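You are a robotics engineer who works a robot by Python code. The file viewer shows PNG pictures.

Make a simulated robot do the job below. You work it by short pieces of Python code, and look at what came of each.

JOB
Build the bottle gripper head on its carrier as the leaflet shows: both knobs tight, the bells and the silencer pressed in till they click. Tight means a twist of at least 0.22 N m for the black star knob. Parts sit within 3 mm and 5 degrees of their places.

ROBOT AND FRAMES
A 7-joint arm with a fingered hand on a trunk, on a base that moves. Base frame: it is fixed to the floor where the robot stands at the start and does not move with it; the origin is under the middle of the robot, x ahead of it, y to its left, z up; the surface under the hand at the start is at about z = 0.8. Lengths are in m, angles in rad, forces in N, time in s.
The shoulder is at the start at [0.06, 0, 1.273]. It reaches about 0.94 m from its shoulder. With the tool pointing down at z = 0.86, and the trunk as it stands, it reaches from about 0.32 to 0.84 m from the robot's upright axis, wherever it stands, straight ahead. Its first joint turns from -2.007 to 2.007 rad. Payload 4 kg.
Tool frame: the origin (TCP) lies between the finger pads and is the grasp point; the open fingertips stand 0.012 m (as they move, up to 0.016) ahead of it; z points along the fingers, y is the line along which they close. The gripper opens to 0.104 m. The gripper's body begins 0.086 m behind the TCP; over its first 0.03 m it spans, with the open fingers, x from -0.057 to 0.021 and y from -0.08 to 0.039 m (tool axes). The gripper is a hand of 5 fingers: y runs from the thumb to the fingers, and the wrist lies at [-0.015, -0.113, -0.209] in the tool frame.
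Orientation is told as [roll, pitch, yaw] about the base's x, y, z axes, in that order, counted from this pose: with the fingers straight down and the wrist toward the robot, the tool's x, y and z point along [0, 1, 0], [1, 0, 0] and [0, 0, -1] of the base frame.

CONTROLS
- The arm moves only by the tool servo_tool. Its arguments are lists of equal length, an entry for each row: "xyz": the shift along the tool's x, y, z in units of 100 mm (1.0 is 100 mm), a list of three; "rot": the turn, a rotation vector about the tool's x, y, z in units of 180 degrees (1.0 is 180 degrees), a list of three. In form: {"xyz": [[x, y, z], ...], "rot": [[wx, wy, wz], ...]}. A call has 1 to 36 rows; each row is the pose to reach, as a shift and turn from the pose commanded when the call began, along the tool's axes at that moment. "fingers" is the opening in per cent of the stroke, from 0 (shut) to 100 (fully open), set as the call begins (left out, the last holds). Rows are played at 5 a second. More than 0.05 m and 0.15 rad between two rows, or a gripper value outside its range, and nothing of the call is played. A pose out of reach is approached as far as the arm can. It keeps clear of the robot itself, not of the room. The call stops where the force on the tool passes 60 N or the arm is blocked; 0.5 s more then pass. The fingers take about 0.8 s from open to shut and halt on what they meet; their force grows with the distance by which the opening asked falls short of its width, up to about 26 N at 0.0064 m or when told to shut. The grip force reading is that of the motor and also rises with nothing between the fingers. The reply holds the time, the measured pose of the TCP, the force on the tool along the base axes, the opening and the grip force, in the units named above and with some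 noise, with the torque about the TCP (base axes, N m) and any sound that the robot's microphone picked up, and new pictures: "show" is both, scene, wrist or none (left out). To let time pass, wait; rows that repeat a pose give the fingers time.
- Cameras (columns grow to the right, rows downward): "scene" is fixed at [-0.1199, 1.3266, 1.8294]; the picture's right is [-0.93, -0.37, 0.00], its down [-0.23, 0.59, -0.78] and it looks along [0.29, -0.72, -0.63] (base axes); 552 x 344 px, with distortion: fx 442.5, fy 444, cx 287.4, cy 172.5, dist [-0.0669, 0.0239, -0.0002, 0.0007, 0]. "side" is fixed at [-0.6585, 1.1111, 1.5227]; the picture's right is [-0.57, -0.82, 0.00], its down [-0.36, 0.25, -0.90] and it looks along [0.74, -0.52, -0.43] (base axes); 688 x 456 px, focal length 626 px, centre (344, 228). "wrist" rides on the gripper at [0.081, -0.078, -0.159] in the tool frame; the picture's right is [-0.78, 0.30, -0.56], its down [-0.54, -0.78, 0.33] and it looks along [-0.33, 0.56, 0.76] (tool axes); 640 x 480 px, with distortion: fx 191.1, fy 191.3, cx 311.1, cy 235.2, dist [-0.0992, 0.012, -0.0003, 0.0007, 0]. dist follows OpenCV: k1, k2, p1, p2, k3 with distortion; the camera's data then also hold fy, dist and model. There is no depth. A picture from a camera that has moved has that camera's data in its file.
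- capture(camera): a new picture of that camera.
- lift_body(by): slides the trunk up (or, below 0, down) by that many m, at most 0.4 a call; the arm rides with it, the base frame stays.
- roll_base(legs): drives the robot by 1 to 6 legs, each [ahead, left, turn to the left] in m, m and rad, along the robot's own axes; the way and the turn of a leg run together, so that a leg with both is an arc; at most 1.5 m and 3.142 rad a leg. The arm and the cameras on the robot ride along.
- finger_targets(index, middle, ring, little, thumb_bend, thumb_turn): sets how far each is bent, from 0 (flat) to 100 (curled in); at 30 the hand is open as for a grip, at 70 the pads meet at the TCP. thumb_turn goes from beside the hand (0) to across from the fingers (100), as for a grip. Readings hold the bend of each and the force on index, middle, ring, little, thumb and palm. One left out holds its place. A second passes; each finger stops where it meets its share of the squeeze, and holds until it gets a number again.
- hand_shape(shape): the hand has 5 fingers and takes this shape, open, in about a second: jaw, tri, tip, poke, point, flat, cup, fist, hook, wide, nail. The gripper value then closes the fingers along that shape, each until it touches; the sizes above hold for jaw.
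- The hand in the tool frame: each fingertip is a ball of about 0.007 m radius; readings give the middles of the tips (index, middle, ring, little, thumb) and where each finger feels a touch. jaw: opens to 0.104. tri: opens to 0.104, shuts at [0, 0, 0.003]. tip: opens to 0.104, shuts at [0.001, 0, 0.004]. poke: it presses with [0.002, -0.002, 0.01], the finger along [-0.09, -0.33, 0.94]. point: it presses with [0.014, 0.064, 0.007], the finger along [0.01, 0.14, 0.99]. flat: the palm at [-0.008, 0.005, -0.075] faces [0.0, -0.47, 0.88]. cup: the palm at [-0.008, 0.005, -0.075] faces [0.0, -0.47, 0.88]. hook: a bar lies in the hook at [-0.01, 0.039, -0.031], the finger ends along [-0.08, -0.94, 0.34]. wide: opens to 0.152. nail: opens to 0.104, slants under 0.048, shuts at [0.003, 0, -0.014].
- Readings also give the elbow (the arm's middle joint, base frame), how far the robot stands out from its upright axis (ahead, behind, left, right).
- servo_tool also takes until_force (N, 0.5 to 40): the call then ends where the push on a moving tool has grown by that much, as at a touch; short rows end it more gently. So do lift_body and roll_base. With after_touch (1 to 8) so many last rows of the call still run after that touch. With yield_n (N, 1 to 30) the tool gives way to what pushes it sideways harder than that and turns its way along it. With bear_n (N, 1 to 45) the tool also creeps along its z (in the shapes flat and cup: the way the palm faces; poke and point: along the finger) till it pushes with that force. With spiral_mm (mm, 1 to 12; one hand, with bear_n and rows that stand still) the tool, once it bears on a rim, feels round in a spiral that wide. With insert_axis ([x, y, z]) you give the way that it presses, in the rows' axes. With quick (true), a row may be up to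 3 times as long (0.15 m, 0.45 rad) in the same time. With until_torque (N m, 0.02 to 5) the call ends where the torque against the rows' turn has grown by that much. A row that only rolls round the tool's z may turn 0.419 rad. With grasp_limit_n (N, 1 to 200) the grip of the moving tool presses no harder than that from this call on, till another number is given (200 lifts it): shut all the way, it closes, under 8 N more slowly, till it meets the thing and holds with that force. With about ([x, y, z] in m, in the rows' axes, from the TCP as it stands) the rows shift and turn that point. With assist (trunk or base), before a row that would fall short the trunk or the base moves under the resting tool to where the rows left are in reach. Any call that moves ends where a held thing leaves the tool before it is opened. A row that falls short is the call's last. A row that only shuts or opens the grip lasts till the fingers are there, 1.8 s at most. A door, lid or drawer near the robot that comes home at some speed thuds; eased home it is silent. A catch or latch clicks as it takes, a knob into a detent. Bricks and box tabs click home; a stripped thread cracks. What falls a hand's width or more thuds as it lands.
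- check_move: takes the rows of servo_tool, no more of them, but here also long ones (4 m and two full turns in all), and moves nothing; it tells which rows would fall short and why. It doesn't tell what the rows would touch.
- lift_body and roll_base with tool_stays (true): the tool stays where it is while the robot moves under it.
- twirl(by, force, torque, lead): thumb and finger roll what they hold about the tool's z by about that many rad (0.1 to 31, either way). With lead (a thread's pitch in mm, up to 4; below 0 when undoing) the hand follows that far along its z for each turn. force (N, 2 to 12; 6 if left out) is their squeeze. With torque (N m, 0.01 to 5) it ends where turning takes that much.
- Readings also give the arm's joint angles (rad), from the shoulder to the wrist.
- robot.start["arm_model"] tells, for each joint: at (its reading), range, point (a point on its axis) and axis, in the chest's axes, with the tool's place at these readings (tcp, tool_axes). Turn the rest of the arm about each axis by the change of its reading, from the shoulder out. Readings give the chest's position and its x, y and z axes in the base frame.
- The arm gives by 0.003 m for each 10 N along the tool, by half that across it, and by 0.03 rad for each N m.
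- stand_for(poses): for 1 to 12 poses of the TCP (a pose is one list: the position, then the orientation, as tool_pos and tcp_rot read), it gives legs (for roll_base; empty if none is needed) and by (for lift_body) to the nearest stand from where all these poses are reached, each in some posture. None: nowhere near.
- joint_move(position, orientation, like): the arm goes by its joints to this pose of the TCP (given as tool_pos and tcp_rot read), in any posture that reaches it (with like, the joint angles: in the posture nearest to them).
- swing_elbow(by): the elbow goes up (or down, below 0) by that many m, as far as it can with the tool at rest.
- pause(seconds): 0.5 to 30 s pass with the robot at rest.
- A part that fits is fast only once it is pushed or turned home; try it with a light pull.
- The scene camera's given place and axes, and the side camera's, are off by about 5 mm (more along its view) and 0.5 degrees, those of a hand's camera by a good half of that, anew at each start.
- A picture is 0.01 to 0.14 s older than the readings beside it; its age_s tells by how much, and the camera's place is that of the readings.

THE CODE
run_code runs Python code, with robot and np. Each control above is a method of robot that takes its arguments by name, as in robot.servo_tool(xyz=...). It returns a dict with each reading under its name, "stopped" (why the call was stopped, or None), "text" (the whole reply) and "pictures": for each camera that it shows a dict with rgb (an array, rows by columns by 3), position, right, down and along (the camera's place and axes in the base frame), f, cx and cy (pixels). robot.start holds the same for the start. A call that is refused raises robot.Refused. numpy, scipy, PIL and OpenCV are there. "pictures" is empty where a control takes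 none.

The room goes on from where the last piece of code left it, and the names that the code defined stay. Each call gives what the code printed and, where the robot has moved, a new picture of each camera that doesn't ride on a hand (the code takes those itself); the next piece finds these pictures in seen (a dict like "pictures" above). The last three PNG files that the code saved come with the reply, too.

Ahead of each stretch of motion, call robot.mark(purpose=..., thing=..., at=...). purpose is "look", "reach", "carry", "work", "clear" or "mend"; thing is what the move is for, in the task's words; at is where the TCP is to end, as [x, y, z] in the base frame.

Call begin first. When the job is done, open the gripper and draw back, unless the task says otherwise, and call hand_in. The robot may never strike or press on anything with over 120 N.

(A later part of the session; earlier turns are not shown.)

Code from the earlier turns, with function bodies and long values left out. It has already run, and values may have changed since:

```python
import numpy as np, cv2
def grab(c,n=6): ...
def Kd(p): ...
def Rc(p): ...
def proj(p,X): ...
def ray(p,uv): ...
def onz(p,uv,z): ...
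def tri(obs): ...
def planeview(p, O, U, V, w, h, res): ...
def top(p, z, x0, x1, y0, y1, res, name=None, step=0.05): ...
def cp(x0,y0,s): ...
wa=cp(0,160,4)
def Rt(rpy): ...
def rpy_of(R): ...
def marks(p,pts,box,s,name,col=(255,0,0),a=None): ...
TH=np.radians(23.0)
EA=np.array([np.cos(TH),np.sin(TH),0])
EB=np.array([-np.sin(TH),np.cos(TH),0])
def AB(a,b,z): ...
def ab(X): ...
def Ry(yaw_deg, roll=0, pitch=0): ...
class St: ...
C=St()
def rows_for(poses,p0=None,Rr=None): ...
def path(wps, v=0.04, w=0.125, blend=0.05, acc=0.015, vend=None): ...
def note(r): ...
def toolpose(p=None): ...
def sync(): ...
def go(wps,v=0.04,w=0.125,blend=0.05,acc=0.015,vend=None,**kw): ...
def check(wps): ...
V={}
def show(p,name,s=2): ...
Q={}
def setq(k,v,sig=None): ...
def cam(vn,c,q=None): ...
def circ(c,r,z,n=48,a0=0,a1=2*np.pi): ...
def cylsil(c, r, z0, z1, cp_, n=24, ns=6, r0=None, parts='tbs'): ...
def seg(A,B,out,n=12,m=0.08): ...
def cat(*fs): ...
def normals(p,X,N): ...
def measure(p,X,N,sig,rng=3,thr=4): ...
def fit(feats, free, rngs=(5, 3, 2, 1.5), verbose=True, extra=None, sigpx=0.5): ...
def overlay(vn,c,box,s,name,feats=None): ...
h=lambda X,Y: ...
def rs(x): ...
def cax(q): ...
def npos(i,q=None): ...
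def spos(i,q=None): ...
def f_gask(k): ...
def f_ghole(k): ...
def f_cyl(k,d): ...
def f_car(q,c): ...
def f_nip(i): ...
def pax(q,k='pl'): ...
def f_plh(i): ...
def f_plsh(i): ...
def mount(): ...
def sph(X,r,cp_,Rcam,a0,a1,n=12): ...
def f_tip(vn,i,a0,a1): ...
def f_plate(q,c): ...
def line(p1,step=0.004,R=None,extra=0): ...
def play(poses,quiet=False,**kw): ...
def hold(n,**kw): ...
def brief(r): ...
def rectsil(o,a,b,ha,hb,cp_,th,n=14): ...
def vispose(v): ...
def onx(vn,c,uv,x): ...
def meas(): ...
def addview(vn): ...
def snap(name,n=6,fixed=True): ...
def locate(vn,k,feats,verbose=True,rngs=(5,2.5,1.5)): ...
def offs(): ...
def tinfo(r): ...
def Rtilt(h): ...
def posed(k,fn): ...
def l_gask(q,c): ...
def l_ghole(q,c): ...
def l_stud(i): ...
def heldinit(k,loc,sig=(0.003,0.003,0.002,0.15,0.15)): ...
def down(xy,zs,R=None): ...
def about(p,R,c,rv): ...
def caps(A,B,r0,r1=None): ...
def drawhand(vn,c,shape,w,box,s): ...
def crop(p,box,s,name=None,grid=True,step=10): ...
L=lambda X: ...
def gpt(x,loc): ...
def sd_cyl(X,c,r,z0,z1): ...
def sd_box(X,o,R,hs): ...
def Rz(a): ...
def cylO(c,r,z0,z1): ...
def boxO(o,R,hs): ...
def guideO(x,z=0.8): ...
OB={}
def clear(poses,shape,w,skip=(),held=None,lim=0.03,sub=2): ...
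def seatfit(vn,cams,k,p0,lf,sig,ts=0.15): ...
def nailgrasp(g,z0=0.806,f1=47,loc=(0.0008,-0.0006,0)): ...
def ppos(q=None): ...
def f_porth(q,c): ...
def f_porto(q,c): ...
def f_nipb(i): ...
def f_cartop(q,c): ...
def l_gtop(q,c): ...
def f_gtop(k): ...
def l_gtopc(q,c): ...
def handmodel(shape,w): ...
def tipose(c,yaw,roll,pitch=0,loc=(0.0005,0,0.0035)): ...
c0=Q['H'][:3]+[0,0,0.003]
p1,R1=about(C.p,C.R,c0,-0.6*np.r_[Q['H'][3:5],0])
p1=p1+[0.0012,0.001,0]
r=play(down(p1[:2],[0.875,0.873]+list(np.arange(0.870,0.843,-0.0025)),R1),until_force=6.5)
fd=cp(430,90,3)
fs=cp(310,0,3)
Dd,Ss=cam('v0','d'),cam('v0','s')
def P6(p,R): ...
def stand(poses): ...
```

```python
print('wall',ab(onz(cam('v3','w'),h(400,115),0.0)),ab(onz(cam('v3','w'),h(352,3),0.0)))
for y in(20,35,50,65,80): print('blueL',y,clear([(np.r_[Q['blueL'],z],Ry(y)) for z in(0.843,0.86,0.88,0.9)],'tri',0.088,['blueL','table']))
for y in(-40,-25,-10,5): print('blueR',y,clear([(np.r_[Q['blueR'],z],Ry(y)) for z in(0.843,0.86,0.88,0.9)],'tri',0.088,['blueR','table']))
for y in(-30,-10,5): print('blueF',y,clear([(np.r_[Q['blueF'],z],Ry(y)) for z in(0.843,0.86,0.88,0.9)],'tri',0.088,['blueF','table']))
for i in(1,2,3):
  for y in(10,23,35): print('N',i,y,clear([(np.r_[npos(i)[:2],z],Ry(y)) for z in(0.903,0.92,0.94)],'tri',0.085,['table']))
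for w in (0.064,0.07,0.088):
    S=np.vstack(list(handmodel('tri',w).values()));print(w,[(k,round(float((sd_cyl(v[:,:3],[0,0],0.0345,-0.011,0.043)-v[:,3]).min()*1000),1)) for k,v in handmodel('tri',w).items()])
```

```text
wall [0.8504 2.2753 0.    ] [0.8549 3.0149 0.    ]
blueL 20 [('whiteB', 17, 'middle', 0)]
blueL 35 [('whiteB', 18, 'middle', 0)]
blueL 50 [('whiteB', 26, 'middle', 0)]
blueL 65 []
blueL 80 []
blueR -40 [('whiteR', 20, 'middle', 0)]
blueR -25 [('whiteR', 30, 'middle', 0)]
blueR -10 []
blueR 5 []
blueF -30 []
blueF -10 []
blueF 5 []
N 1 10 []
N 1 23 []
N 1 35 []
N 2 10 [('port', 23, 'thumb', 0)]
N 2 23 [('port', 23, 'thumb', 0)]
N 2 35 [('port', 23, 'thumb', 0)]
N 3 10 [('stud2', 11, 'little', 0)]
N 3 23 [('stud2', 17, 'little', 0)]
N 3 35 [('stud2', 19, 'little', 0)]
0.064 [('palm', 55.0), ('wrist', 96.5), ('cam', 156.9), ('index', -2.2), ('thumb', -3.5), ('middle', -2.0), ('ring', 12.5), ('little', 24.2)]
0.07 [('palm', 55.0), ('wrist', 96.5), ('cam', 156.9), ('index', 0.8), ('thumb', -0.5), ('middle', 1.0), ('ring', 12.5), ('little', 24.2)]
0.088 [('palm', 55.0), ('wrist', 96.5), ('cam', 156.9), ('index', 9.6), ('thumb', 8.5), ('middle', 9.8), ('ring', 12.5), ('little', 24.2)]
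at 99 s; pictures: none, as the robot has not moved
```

```python
n2=npos(2);robot.mark(purpose='clear',thing='green gasket',at=[n2[0],n2[1],0.92])
r=play([(np.r_[C.p[:2],z],C.R) for z in (0.850,0.852,0.856,0.866,0.886)]+[(np.r_[C.p[:2],0.908]+EB*0.008,Ry(32)),(np.r_[C.p[:2],0.925]+EB*0.02,Ry(32))],fingers=51)
g=Q['blueL'];robot.mark(purpose='reach',thing='blue cup',at=[g[0],g[1],0.84])
r=robot.hand_shape(shape='tri');note(r)
wp=[(AB(0.43,0.03,1.01),Ry(38)),(np.r_[g,1.01],Ry(50)),(np.r_[g,0.88],Ry(50))]
ps=path(wp,v=0.035,blend=0.06);cl=clear(ps,'tri',0.095,['table'],lim=0.05);print(len(ps),cl)
if min(x[1] for x in cl)>12:
    r=play(ps,fingers=84,grasp_limit_n=12)
    snap('v28');g0=Q['blueL'].copy();locate('v28','blueL',[(f_cyl('blueL','bd'),'b')]);print(Q['blueL']-g0)
    overlay('v28','w',(200,170,420,400),4,'a.png');crop(V['v28']['d'],(380,185,465,245),11,'b.png')
```

```text
t 101.2 pos [0.4043, 0.1403, 0.9251] cam [0.4047, 0.1404, 0.9243] rot [-0.002, 0.0, 0.56] F [-0.6, 0.9, -1.0] T [0.0, -0.01, 0.02] w 0.0531 gf 0.0 [0.0, 0.0, 0.0, 0.0, 0.0, 0.1]  
17 [('blueL', 22, 'index', 16), ('whiteB', 47, 'middle', 16)]
t 106.1 pos [0.314, 0.4775, 0.8818] cam [0.3145, 0.477, 0.8811] rot [0.003, 0.002, 0.874] F [1.0, 0.6, -0.2] T [-0.03, -0.04, -0.02] w 0.0876 gf 0.1 [0.0, 0.0, 0.0, 0.1, 0.0, 0.0]  
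n 52 med|e| 0.186
  blueL [0.3121 0.4779] +- [0.2 0.1]
[0.00018192 0.00061594]
at 106 s; pictures: scene, side, a.png, b.png
```

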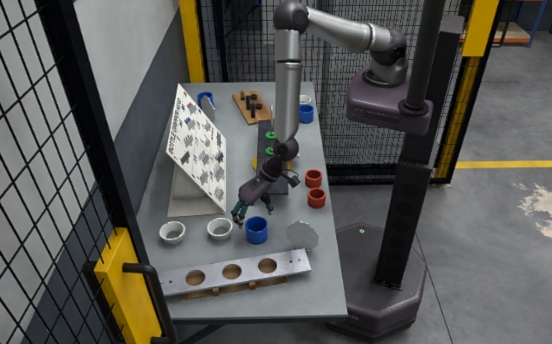

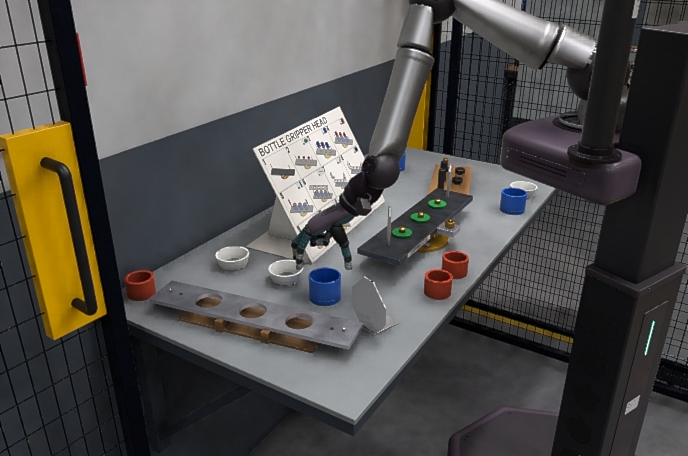

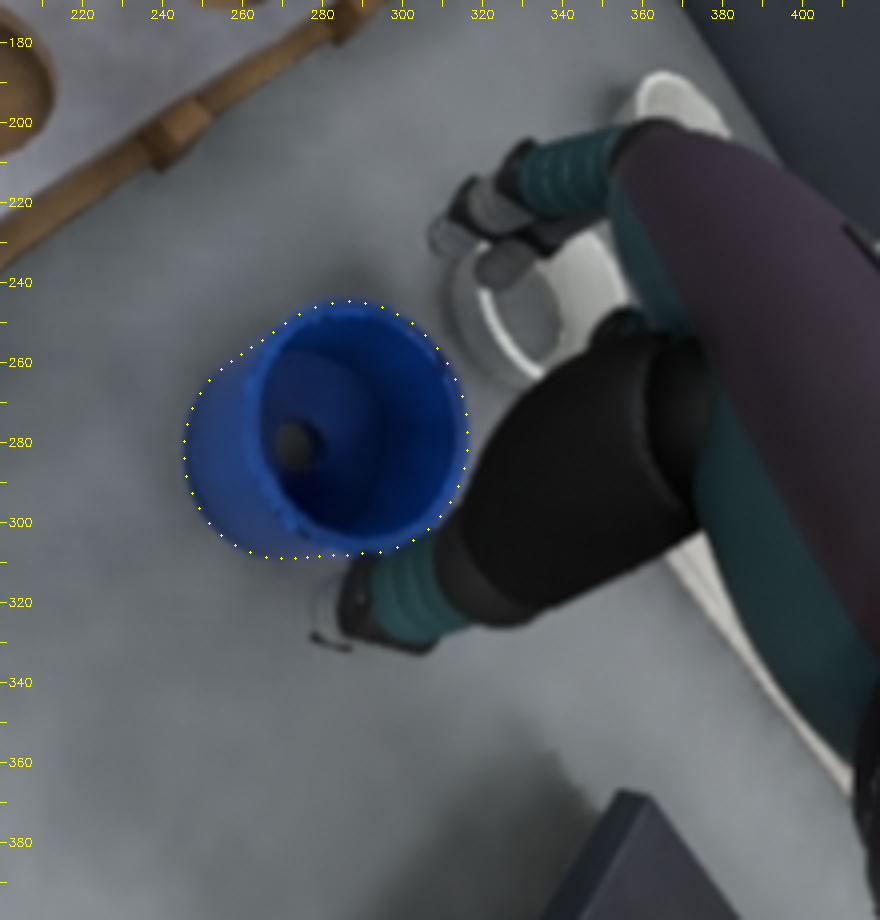

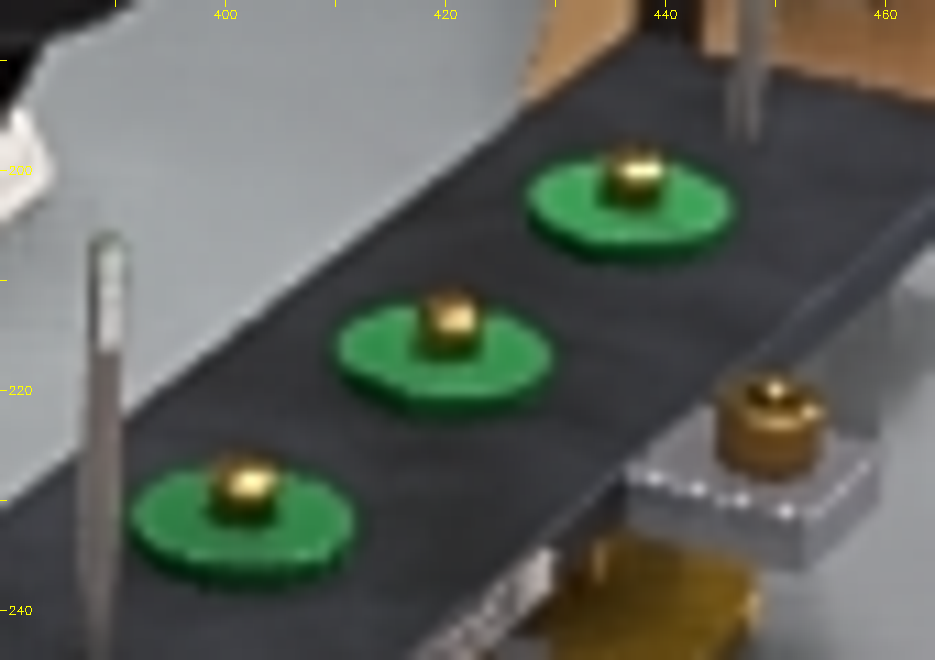

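```python
def cupheld(r,z0,z1): return np.array([[(r-0.006)*np.cos(t),(r-0.006)*np.sin(t),z,0.006] for t in np.arange(0,6.28,0.3) for z in np.linspace(z0+0.006,z1-0.006,5)])
def grasp(xyz,R,lim,n=4,v=0.02):
    t=np.array(xyz)+offs()*[1,1,0]
    wp=[(np.r_[t[:2],max(t[2]+0.001,C.p[2]-0.008)],R),(t,R)]
    r=go(wp,v=v,acc=0.008,blend=0.004,quiet=True)
    r=hold(n,fingers=0,grasp_limit_n=lim);tinfo(r);return r
r=grasp(np.r_[Q['blueL'],0.840],Ry(50),12)
n1=npos(1);robot.mark(purpose='carry',thing='blue cup',at=[n1[0],n1[1],0.90])
hc=cupheld(0.0345,-0.014,0.040)
wp=[(np.r_[C.p[:2],1.04],Ry(46)),(np.r_[n1[:2],1.04]-EB*0.004,Ry(28)),(np.r_[n1[:2],0.96],Ry(25)),(np.r_[n1[:2],0.922],Ry(25))]
ps=path(wp,v=0.035,blend=0.045,acc=0.012);cl=clear(ps,'tri',0.066,['table','blueL'],hc,lim=0.05);print(len(ps),cl)
if r['finger forces'][4]>5 and min(x[1] for x in cl)>7:
    r=play(ps);tinfo(r)
snap('v29',n=4);crop(V['v29']['w'],(150,130,420,400),4,'a.png');crop(V['v29']['d'],(360,160,460,260),10,'b.png')
```

```text
t 109.8 pos [0.31, 0.4774, 0.8389] cam [0.3091, 0.4767, 0.8393] rot [0.006, 0.001, 0.87] F [0.5, -0.4, 0.0] T [0.04, -0.01, -0.02] w 0.0627 gf 12.1 [6.4, 5.0, 0.0, 0.1, 11.1, 0.1]  
    ['mean force: [-0.11, 0.06, 0.04]', 'touch: [[0.0078, 0.0303, 0.004], [-0.0087, 0.0305, 0.0035], -, -, [-0.0006, -0.0373, 0.0028]]']
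  tip 0 [0.0088, 0.0357, 0.0037] touch-centre [-1.  -5.4  0.3] 6.4
  tip 1 [-0.0091, 0.0358, 0.0039] touch-centre [ 0.4 -5.3 -0.4] 5.0
  tip 4 [0.0002, -0.0427, 0.0032] touch-centre [-0.8  5.4 -0.4] 11.1
19 [('nip1', 20, 'held', 18), ('carrier', 28, 'held', 18), ('stud1', 30, 'held', 17), ('whiteB', 35, 'middle', 0)]
t 114.2 pos [0.3689, 0.2177, 0.9207] cam [0.3683, 0.217, 0.9198] rot [0.002, 0.005, 0.436] F [-0.2, 0.1, -0.4] T [0.02, -0.01, 0.01] w 0.0625 gf 12.4 [6.2, 4.9, 0.0, 0.0, 10.7, 0.0]  
    ['touch: [[0.0077, 0.0298, 0.004], [-0.008, 0.0311, 0.0034], -, -, [-0.001, -0.0364, 0.0029]]']
  tip 0 [0.0088, 0.0357, 0.0037] touch-centre [-1.1 -5.9  0.3] 6.2
  tip 1 [-0.0091, 0.0358, 0.0039] touch-centre [ 1.1 -4.7 -0.5] 4.9
  tip 4 [0.0002, -0.0427, 0.0032] touch-centre [-1.2  6.3 -0.3] 10.7
at 114 s; pictures: scene, side, a.png, b.png
```

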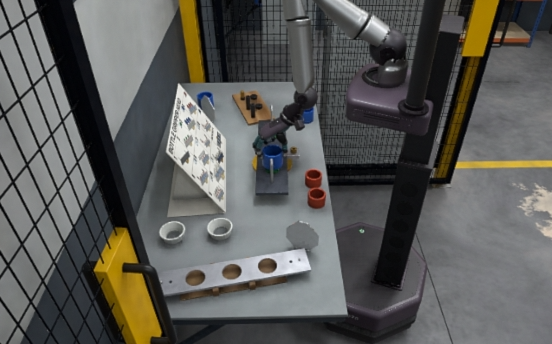

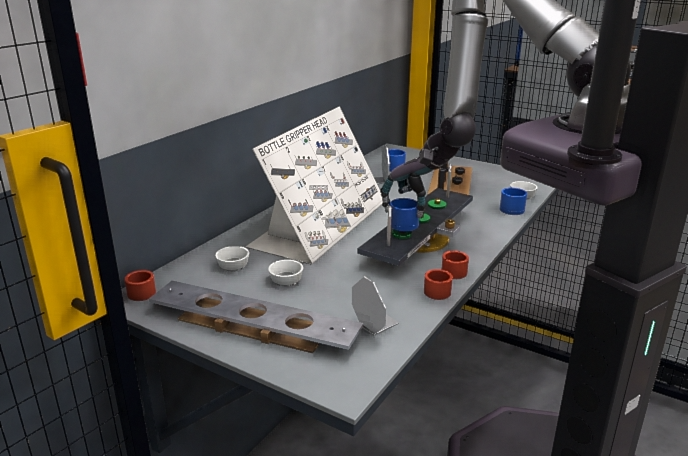

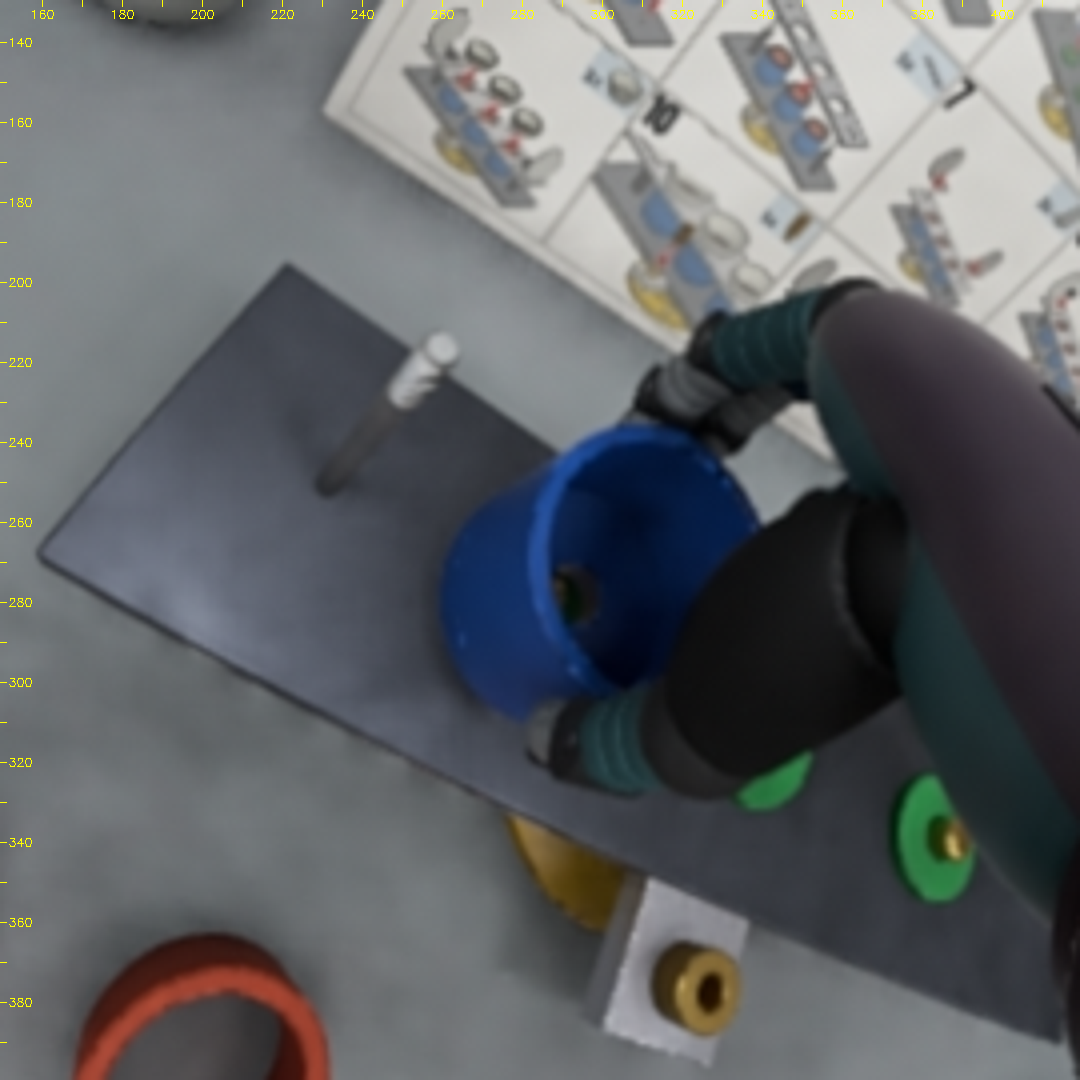

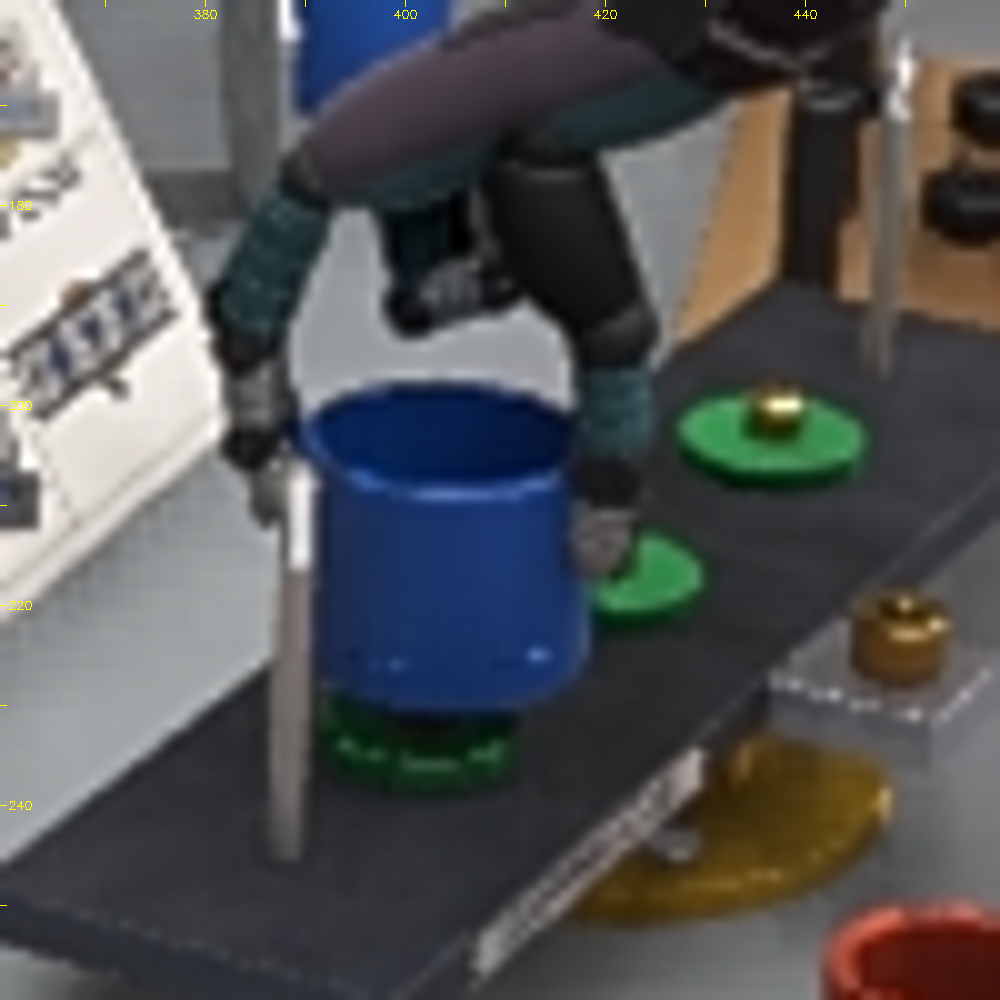

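```python
def l_cup(q,c): return cylsil([0,0],q['bd'][0],0,q['bd'][1],c,n=30,ns=8)
def f_studtop(i): return lambda q,c: cylsil(spos(i,q),0.004,q['car'][3]+0.084,q['car'][3]+0.098,c,n=8,ns=4,parts='s')
def refview(vn,extra=()):
    fs=[(vn,'w',f_car,'k'),(vn,'w',f_porth,'ya')]+[(vn,'w',f,s) for f,s in extra]
    fit(fs,['v_'+vn],rngs=(3,1.5),verbose=False);tv,Rv=vispose(vn);print('view n',[len(o) for o in fit.out],'vis-meas',((tv-meas()[0])*1000).round(1),'cmd-vis',((C.p-tv)*1000).round(1))
    return tv,Rv
def heldfit(vn,lf,sig,loc,target,cams='wds',prior=(0.003,0.003,0.002,0.06,0.06),k='H',rngs=(5,3,1.5)):
    heldinit(k,loc,prior);fit([(vn,c,posed(k,lf),sig) for c in cams],[k],rngs=rngs,verbose=False)
    tv,Rv=vispose(vn);d=Q[k][:3]-target
    print(cams,'off',(d*1000).round(1),'tilt',np.degrees(Q[k][3:5]).round(1),'in tool',(Rv.T@(Q[k][:3]-tv)*1000).round(1),'n',[len(o) for o in fit.out],'res',np.median(np.abs(np.concatenate(fit.out))).round(2));return d
def f_gon(i): return lambda q,c: circ(npos(i,q),0.0238,q['car'][3]+0.0062,24)
refview('v29',[(f_gon(3),'g'),(f_cyl('redA','rd'),'r')])
for cams in('w','ds','wds'): d=heldfit('v29',l_cup,'b',[0,-0.003,0.039],npos(1),cams)
overlay('v29','w',(240,220,360,330),8,'a.png');overlay('v29','d',(380,190,430,240),14,'b.png')
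```

```text
view n [37, 8, 18, 49] vis-meas [-0.1 -0.5 -0.1] cmd-vis [ 1.  -0.7  1.7]
w off [-2.7 -2.6 26.9] tilt [0.2 2.5] in tool [-2.3 -2.7 39.9] n [40] res 0.12
ds off [-2.2 -4.  25.6] tilt [-2.1  0.8] in tool [-3.8 -2.8 41.2] n [52, 66] res 0.21
wds off [-2.1 -2.9 25.9] tilt [-0.6  1. ] in tool [-2.9 -2.3 40.9] n [41, 49, 66] res 0.2
at 114 s; pictures: a.png, b.png
```

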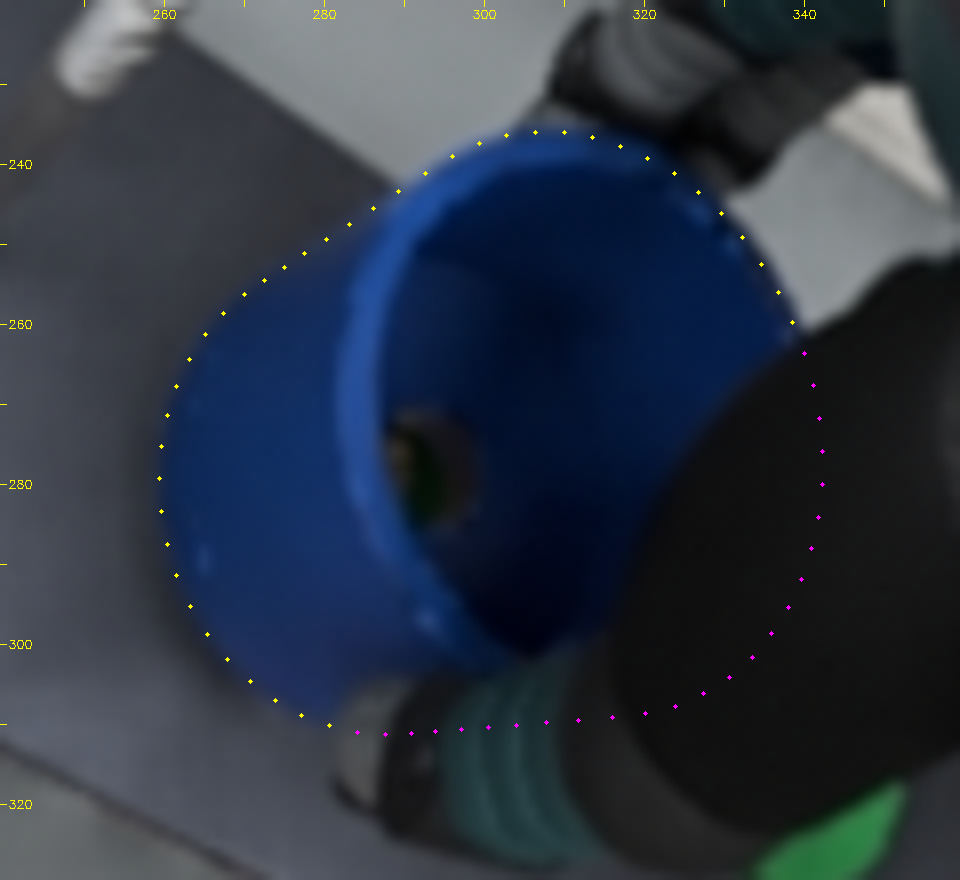

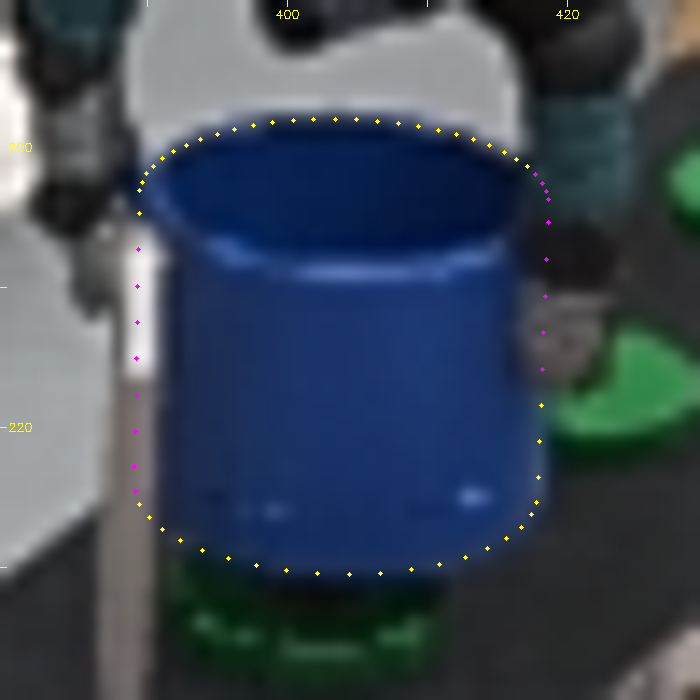

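```python
def lower(d,zfast,zend,force,step=0.003,R=None,p=None):
    xy=(C.p if p is None else p)[:2]-np.array(d)[:2]
    zs=list(np.linspace(C.p[2],zfast,max(2,int(abs(C.p[2]-zfast)/0.004)+1))[1:])+list(np.arange(zfast-step,zend-1e-6,-step))
    return play(down(xy,zs,R),until_force=force)
r=lower([-0.0023,-0.0027],0.917,0.896,7);tinfo(r)
snap('v30',n=4);refview('v30',[(f_gon(3),'g'),(f_cyl('redA','rd'),'r')]);d=heldfit('v30',l_cup,'b',[-0.002,-0.003,0.040],npos(1))
crop(V['v30']['w'],(240,220,360,330),8,'a.png');crop(V['v30']['d'],(380,190,440,250),14,'b.png')
```

```text
t 116.5 pos [0.3719, 0.219, 0.9021] cam [0.3722, 0.2185, 0.9025] rot [0.003, 0.006, 0.439] F [-1.8, 2.3, 0.0] T [0.02, 0.01, 0.02] w 0.0612 gf 11.4 [6.1, 4.4, 0.0, 0.0, 11.2, 0.0] STOP: stopped in row 8: the force on the tool changed by as much as was asked; the commanded pose now lies on the row's line, as far along as the tool got
    ['touch: [[0.0088, 0.0283, 0.004], [-0.0082, 0.0298, 0.0035], -, -, [-0.001, -0.0375, 0.0029]]']
  tip 0 [0.0103, 0.0342, 0.0042] touch-centre [-1.5 -5.9 -0.2] 6.1
  tip 1 [-0.0077, 0.0347, 0.0041] touch-centre [-0.5 -4.9 -0.6] 4.4
  tip 4 [0.0, -0.0438, 0.0021] touch-centre [-1.   6.3  0.8] 11.2
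view n [40, 9, 14, 48] vis-meas [-0.   0.2  0.3] cmd-vis [-0.   0.  -0.2]
wds off [-0.  -0.1  8.9] tilt [0.4 0.5] in tool [-1.6 -3.  40.1] n [41, 41, 65] res 0.2
at 116 s; pictures: scene, side, a.png, b.png
```

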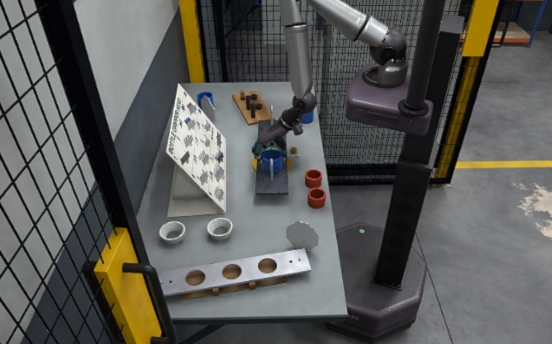

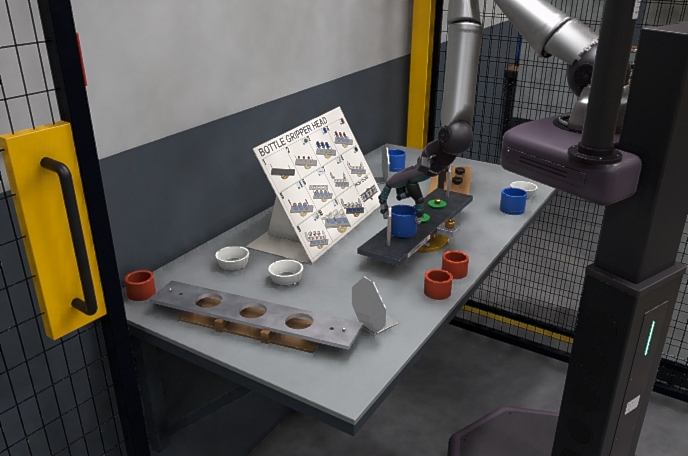

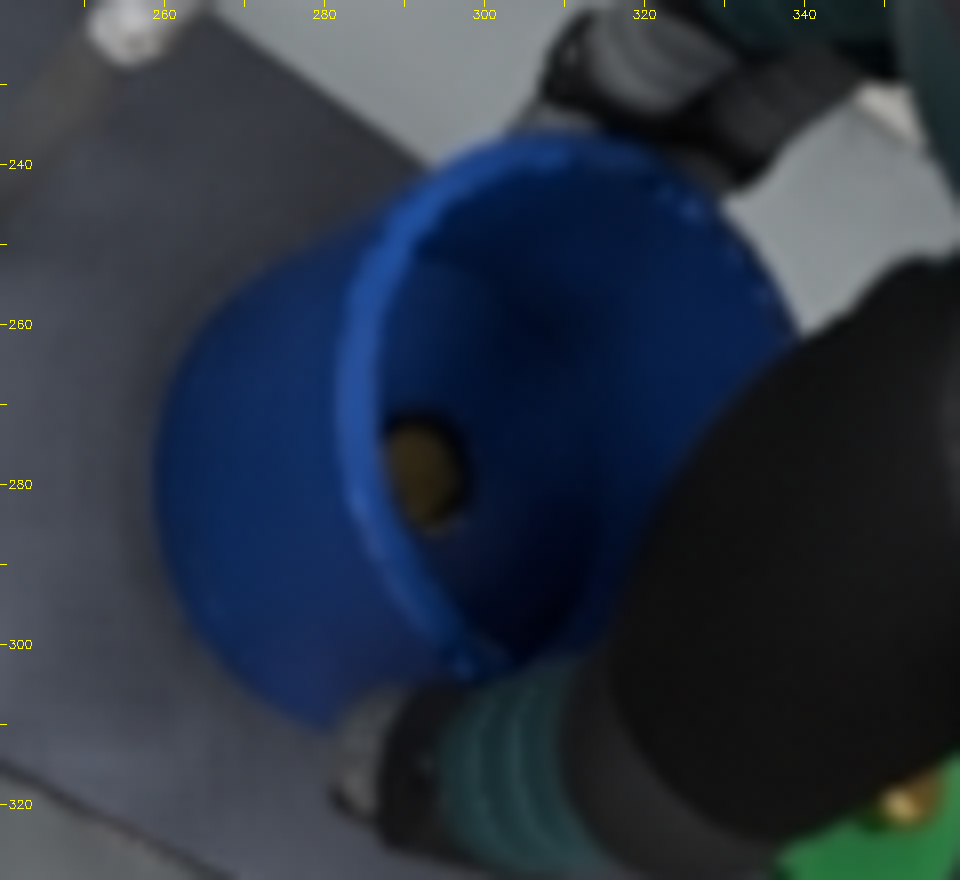

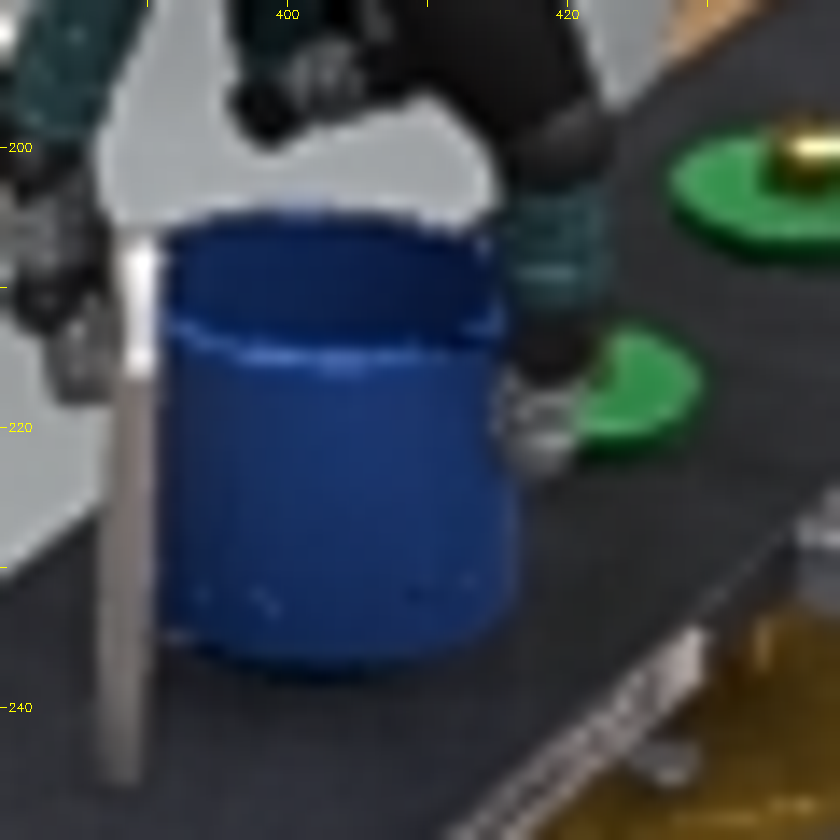

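```python
C.p0=C.p.copy();p=C.p+[-0.0005,0.0006,0]
r=play([(p,C.R)]*5,bear_n=10);tinfo(r)
snap('v31',n=4);refview('v31',[(f_gon(3),'g'),(f_cyl('redA','rd'),'r')]);d=heldfit('v31',l_cup,'b',[-0.002,-0.003,0.040],npos(1))
```

```text
t 117.7 pos [0.3725, 0.2199, 0.9012] cam [0.3717, 0.2194, 0.9008] rot [0.003, 0.004, 0.439] F [-2.4, 2.2, 9.3] T [0.01, 0.03, -0.01] w 0.0614 gf 12.0 [5.6, 4.6, 0.1, 0.1, 11.7, 0.1]  
    ['mean force: [-2.85, 2.11, 6.37]', 'touch: [[0.0088, 0.0293, 0.0041], [-0.008, 0.0311, 0.0039], -, -, [-0.001, -0.0391, 0.0034]]']
  tip 0 [0.0103, 0.0342, 0.0042] touch-centre [-1.5 -4.9 -0.1] 5.6
  tip 1 [-0.0077, 0.0347, 0.0041] touch-centre [-0.3 -3.6 -0.2] 4.6
  tip 4 [0.0, -0.0438, 0.0021] touch-centre [-1.   4.7  1.3] 11.7
view n [40, 10, 13, 49] vis-meas [-0.4 -0.2 -0. ] cmd-vis [-0.5  0.1 -3. ]
wds off [ 0.2 -0.1  8.7] tilt [-0.7 -0.9] in tool [-2.3 -3.2 38.9] n [39, 41, 65] res 0.18
at 118 s; pictures: scene, side
```

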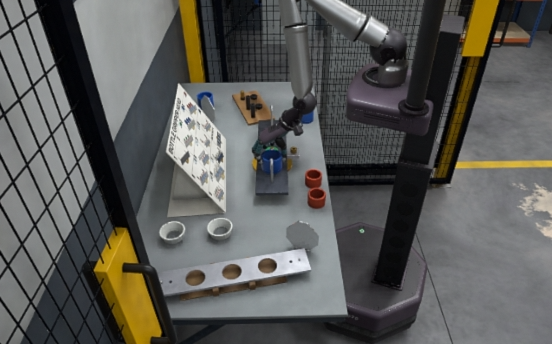

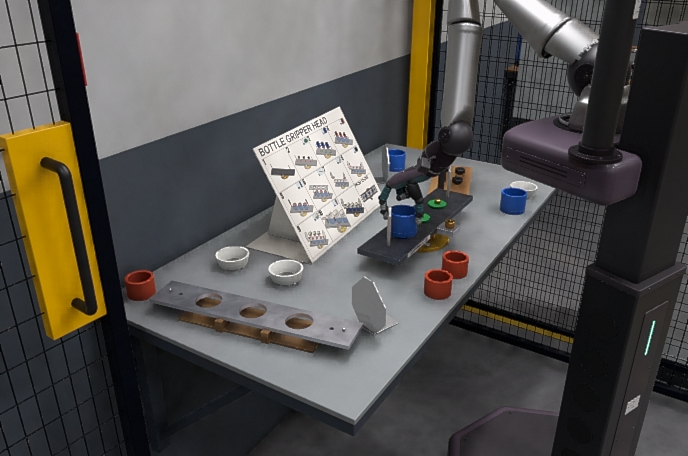

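```python
OB.pop('blueL');OB['cup1']=cylO(npos(1),0.0345,0.86,0.9165)
def release(w,z1,first=0.002,n=2,lean=np.zeros(3)):
    pm=meas()[0];p=np.r_[C.p[:2],pm[2]+first*0.5]
    return play([(p,C.R)]*n,fingers=w,quiet=True)
n1=npos(1);robot.mark(purpose='clear',thing='blue cup',at=[n1[0],n1[1],0.95])
release(84,0)
g=Q['blueR'];robot.mark(purpose='reach',thing='blue cup',at=[g[0],g[1],0.84])
wp=[(np.r_[C.p[:2],1.01],Ry(22)),(AB(0.41,-0.17,1.01),Ry(0)),(np.r_[g,1.0],Ry(-12)),(np.r_[g,0.88],Ry(-12))]
ps=path(wp,v=0.035,blend=0.05,acc=0.012);cl=clear(ps,'tri',0.088,['table'],lim=0.05);print(len(ps),cl,check(wp))
if min(x[1] for x in cl if x[0]!='cup1')>12:
    r=play(ps)
    snap('v32');g0=Q['blueR'].copy();locate('v32','blueR',[(f_cyl('blueR','bd'),'b')]);print(Q['blueR']-g0)
    overlay('v32','w',(100,100,420,400),3,'a.png')
    seatfit('v32','ds','C1',npos(1),l_cup,'b',0.05)
```

```text
22 [('cup1', 6, 'thumb', 0), ('blueR', 20, 'index', 21), ('stud2', 44, 'index', 11.5), ('carrier', 49, 'index', 0), ('nip1', 49, 'thumb', 0)] every row is in reach
fingertips at the last pose, as now bent (base frame): [[0.448, -0.217, 0.875], [0.445, -0.234, 0.875], [0.385, -0.238, 0.935], [0.381, -0.249, 0.941], [0.346, -0.204, 0.876]]
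t 125.2 pos [0.3974, -0.2149, 0.8803] cam [0.397, -0.2164, 0.8795] rot [-0.001, 0.005, -0.21] F [0.2, 0.3, 0.1] T [-0.01, -0.01, 0.03] w 0.0855 gf 0.1 [0.0, 0.0, 0.0, 0.0, 0.0, 0.0]  
n 50 med|e| 0.17
  blueR [ 0.3959 -0.2148] +- [0.1 0.2]
[ 0.00035029 -0.00044288]
C1 off [ 0.1 -0.2 10.1] tilt [-1.5 -2.2] n 112
at 125 s; pictures: scene, side, a.png
```

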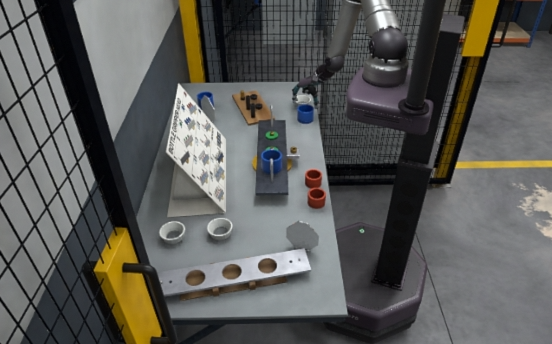

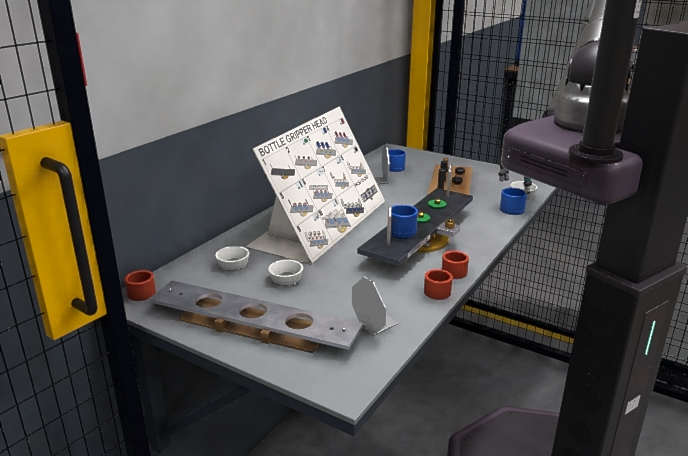

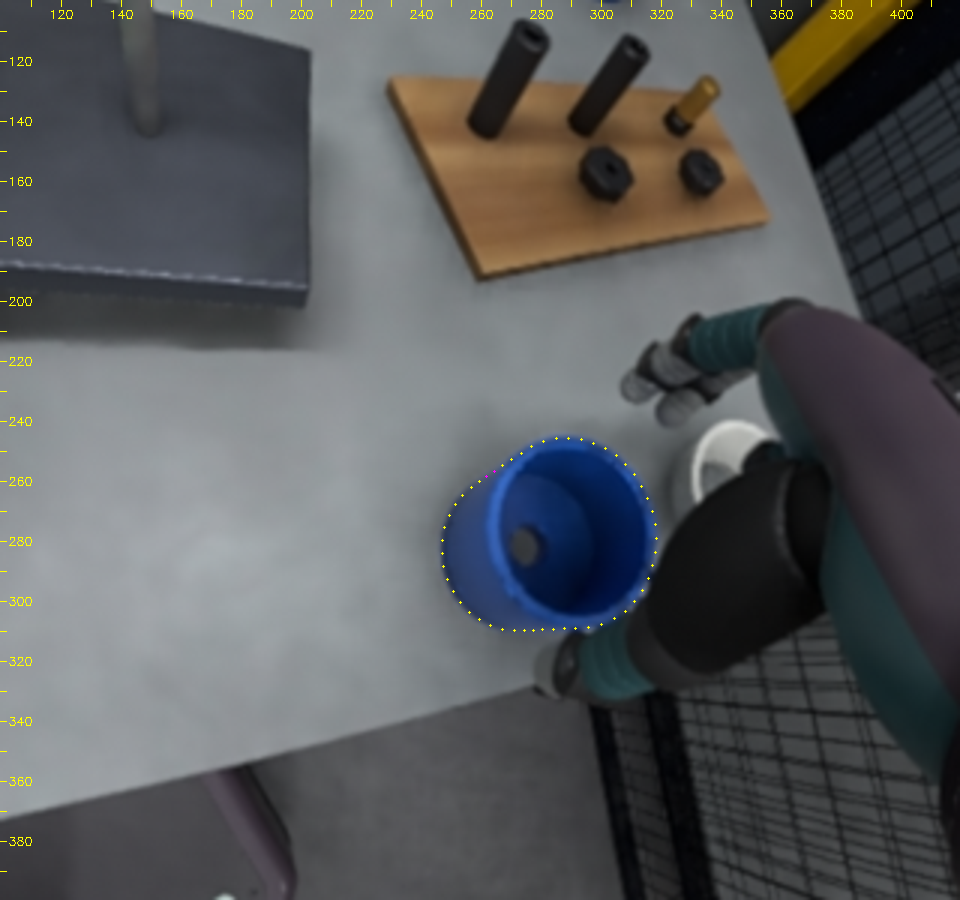

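```python
r=grasp(np.r_[Q['blueR'],0.840],Ry(-12),12)
n2=npos(2);robot.mark(purpose='carry',thing='blue cup',at=[n2[0],n2[1],0.90])
def tipcentre(r):
    f=np.array(r['fingertips']);return np.array([-0.0015,(f[4,1]+(f[0,1]+f[1,1])/2)/2+0.0006,0])
R3=Ry(22);xy=(n2-R3@tipcentre(r))[:2]
wp=[(np.r_[C.p[:2],0.90],Ry(-12)),(AB(0.36,-0.33,1.035),Ry(-8)),(AB(0.424,-0.10,1.04),Ry(15)),(np.r_[xy,0.98],R3),(np.r_[xy,0.922],R3)]
ps=path(wp,v=0.035,blend=0.045,acc=0.012);cl=clear(ps,'tri',0.066,['table','blueR'],hc,lim=0.05);print(len(ps),cl,check(wp))
if r['finger forces'][4]>5 and min(x[1] for x in cl)>7:
    r=play(ps);tinfo(r)
snap('v33',n=4);refview('v33',[(f_gon(3),'g'),(f_cyl('redA','rd'),'r')])
for cams in('w','wds'): d=heldfit('v33',l_cup,'b',tipcentre(r)+[0,0,0.040],npos(2),cams)
overlay('v33','w',(60,120,420,400),3,'a.png')
```

```text
t 128.5 pos [0.3953, -0.214, 0.8398] cam [0.3951, -0.2145, 0.8398] rot [-0.001, 0.003, -0.208] F [-0.3, -0.7, 1.1] T [-0.02, -0.01, -0.01] w 0.0626 gf 12.6 [6.2, 5.8, 0.1, 0.0, 11.4, 0.1]  
    ['mean force: [0.05, -0.01, 0.12]', 'touch: [[0.0069, 0.0329, 0.0041], [-0.0083, 0.0339, 0.0041], -, -, [-0.0001, -0.0364, 0.0039]]']
  tip 0 [0.009, 0.0374, 0.0048] touch-centre [-2.1 -4.5 -0.7] 6.2
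  tip 1 [-0.0093, 0.0379, 0.0041] touch-centre [ 1. -4.  0.] 5.8
  tip 4 [-0.0003, -0.0417, 0.0027] touch-centre [0.2 5.3 1.2] 11.4
19 [('nip2', 19, 'held', 18), ('port', 28, 'held', 18), ('carrier', 28, 'held', 18), ('cup1', 31, 'held', 17), ('stud2', 44, 'held', 9.5), ('whiteR', 46, 'middle', 0)] every row is in reach
fingertips at the last pose, as now bent (base frame): [[0.442, 0.146, 0.917], [0.448, 0.13, 0.917], [0.413, 0.099, 0.984], [0.417, 0.088, 0.989], [0.373, 0.109, 0.919]]
t 133.3 pos [0.4089, 0.1269, 0.9217] cam [0.4097, 0.1265, 0.9213] rot [0.002, 0.006, 0.382] F [0.4, -0.5, -1.3] T [0.0, 0.02, -0.04] w 0.0626 gf 11.9 [6.0, 5.8, 0.0, 0.0, 11.6, 0.1]  
    ['touch: [[0.0073, 0.0323, 0.004], [-0.009, 0.0324, 0.0041], -, -, [-0.001, -0.0353, 0.0027]]']
  tip 0 [0.009, 0.0374, 0.0048] touch-centre [-1.7 -5.1 -0.8] 6.0
  tip 1 [-0.0093, 0.0379, 0.0041] touch-centre [ 0.3 -5.5  0. ] 5.8
  tip 4 [-0.0003, -0.0417, 0.0027] touch-centre [-0.7  6.4  0. ] 11.6
view n [45, 12, 7, 40] vis-meas [0.5 0.5 0.4] cmd-vis [-0.  -2.2  0.1]
w off [ 0.3  2.4 28. ] tilt [-1.3  2. ] in tool [-1.4 -0.9 40.4] n [41] res 0.17
wds off [ 0.6  2.2 27.8] tilt [-1.8  0. ] in tool [-1.7 -0.7 40.6] n [41, 54, 62] res 0.25
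at 133 s; pictures: scene, side, a.png
```

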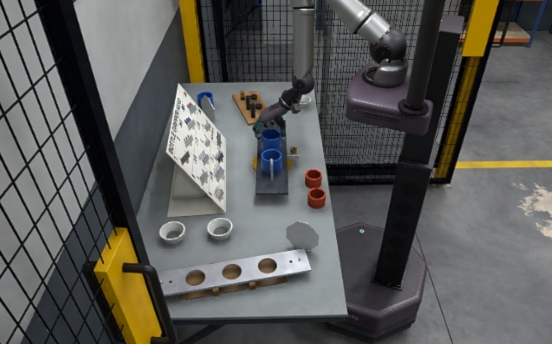

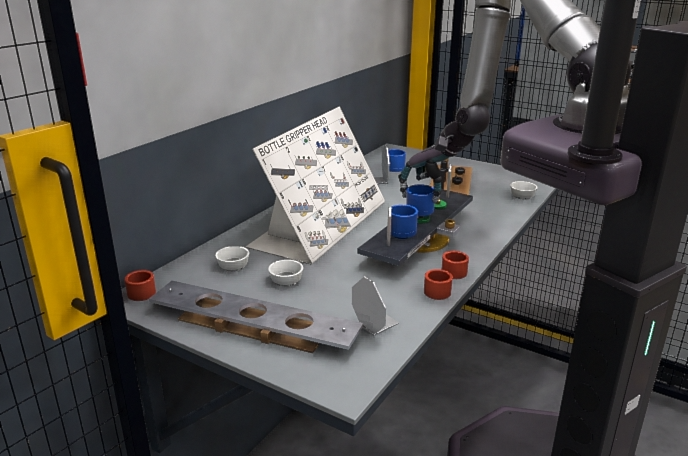

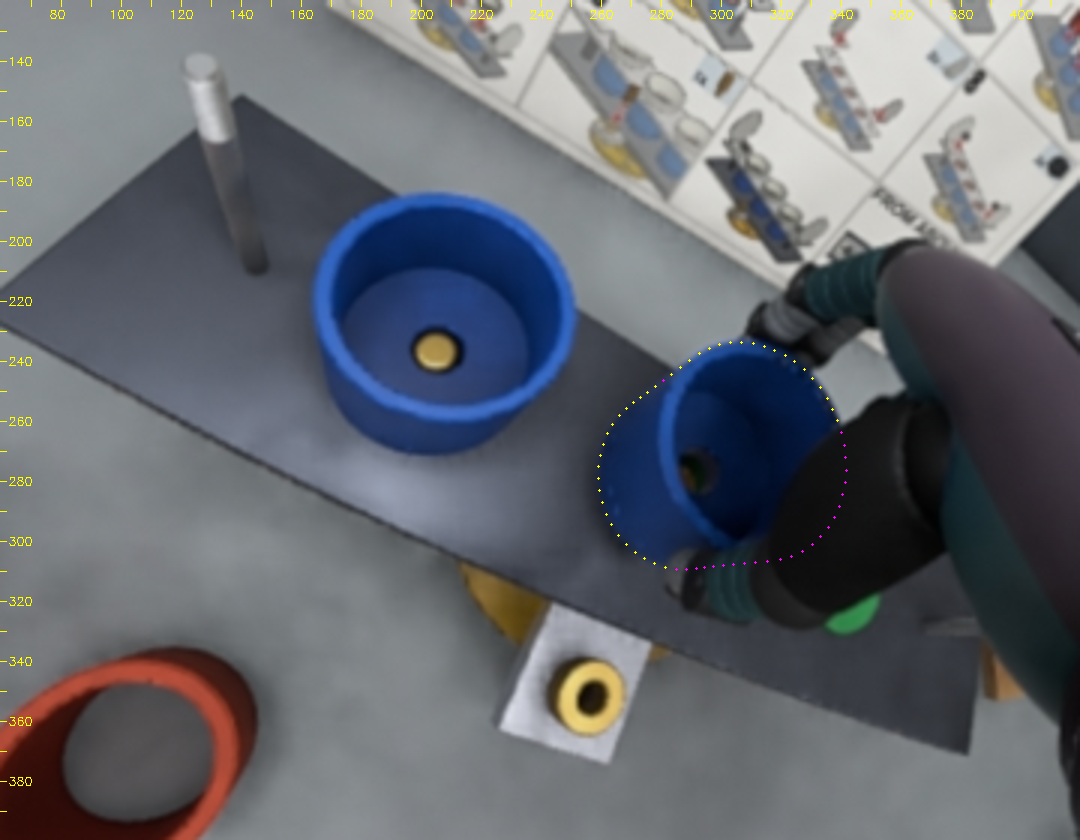

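```python
seatfit('v33','w','C1',npos(1),l_cup,'b',0.05)
r=lower([0.0007,0.0020],0.916,0.895,8);tinfo(r)
snap('v34',n=4);refview('v34',[(f_gon(3),'g'),(f_cyl('redA','rd'),'r')]);d=heldfit('v34',l_cup,'b',[-0.002,-0.001,0.040],npos(2))
crop(V['v34']['w'],(240,220,360,330),6,'a.png');crop(V['v34']['d'],(380,170,460,250),11,'b.png')
```

```text
C1 off [ 0.1 -0.1 11.8] tilt [ 0.7 -0.5] n 61
t 135.5 pos [0.4099, 0.1224, 0.9024] cam [0.4098, 0.123, 0.9026] rot [0.003, 0.008, 0.382] F [-2.1, 1.1, 1.1] T [0.0, 0.02, 0.03] w 0.0616 gf 12.3 [5.8, 4.5, 0.0, 0.0, 12.3, 0.0] STOP: stopped in row 8: the force on the tool changed by as much as was asked; the commanded pose now lies on the row's line, as far along as the tool got
    ['touch: [[0.0082, 0.032, 0.0035], [-0.0094, 0.0323, 0.0045], -, -, [0.0, -0.0363, 0.0024]]']
  tip 0 [0.0089, 0.0357, 0.0039] touch-centre [-0.7 -3.7 -0.4] 5.8
  tip 1 [-0.0093, 0.0379, 0.0041] touch-centre [-0.1 -5.6  0.4] 4.5
  tip 4 [0.001, -0.0416, 0.0032] touch-centre [-1.   5.3 -0.8] 12.3
view n [43, 11, 8, 40] vis-meas [0.3 0.3 0.1] cmd-vis [-1.3  0.2 -0.1]
wds off [ 0.5 -1.   8.2] tilt [-0.2  1.1] in tool [-0.4 -0.7 40.9] n [41, 49, 51] res 0.26
at 136 s; pictures: scene, side, a.png, b.png
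```

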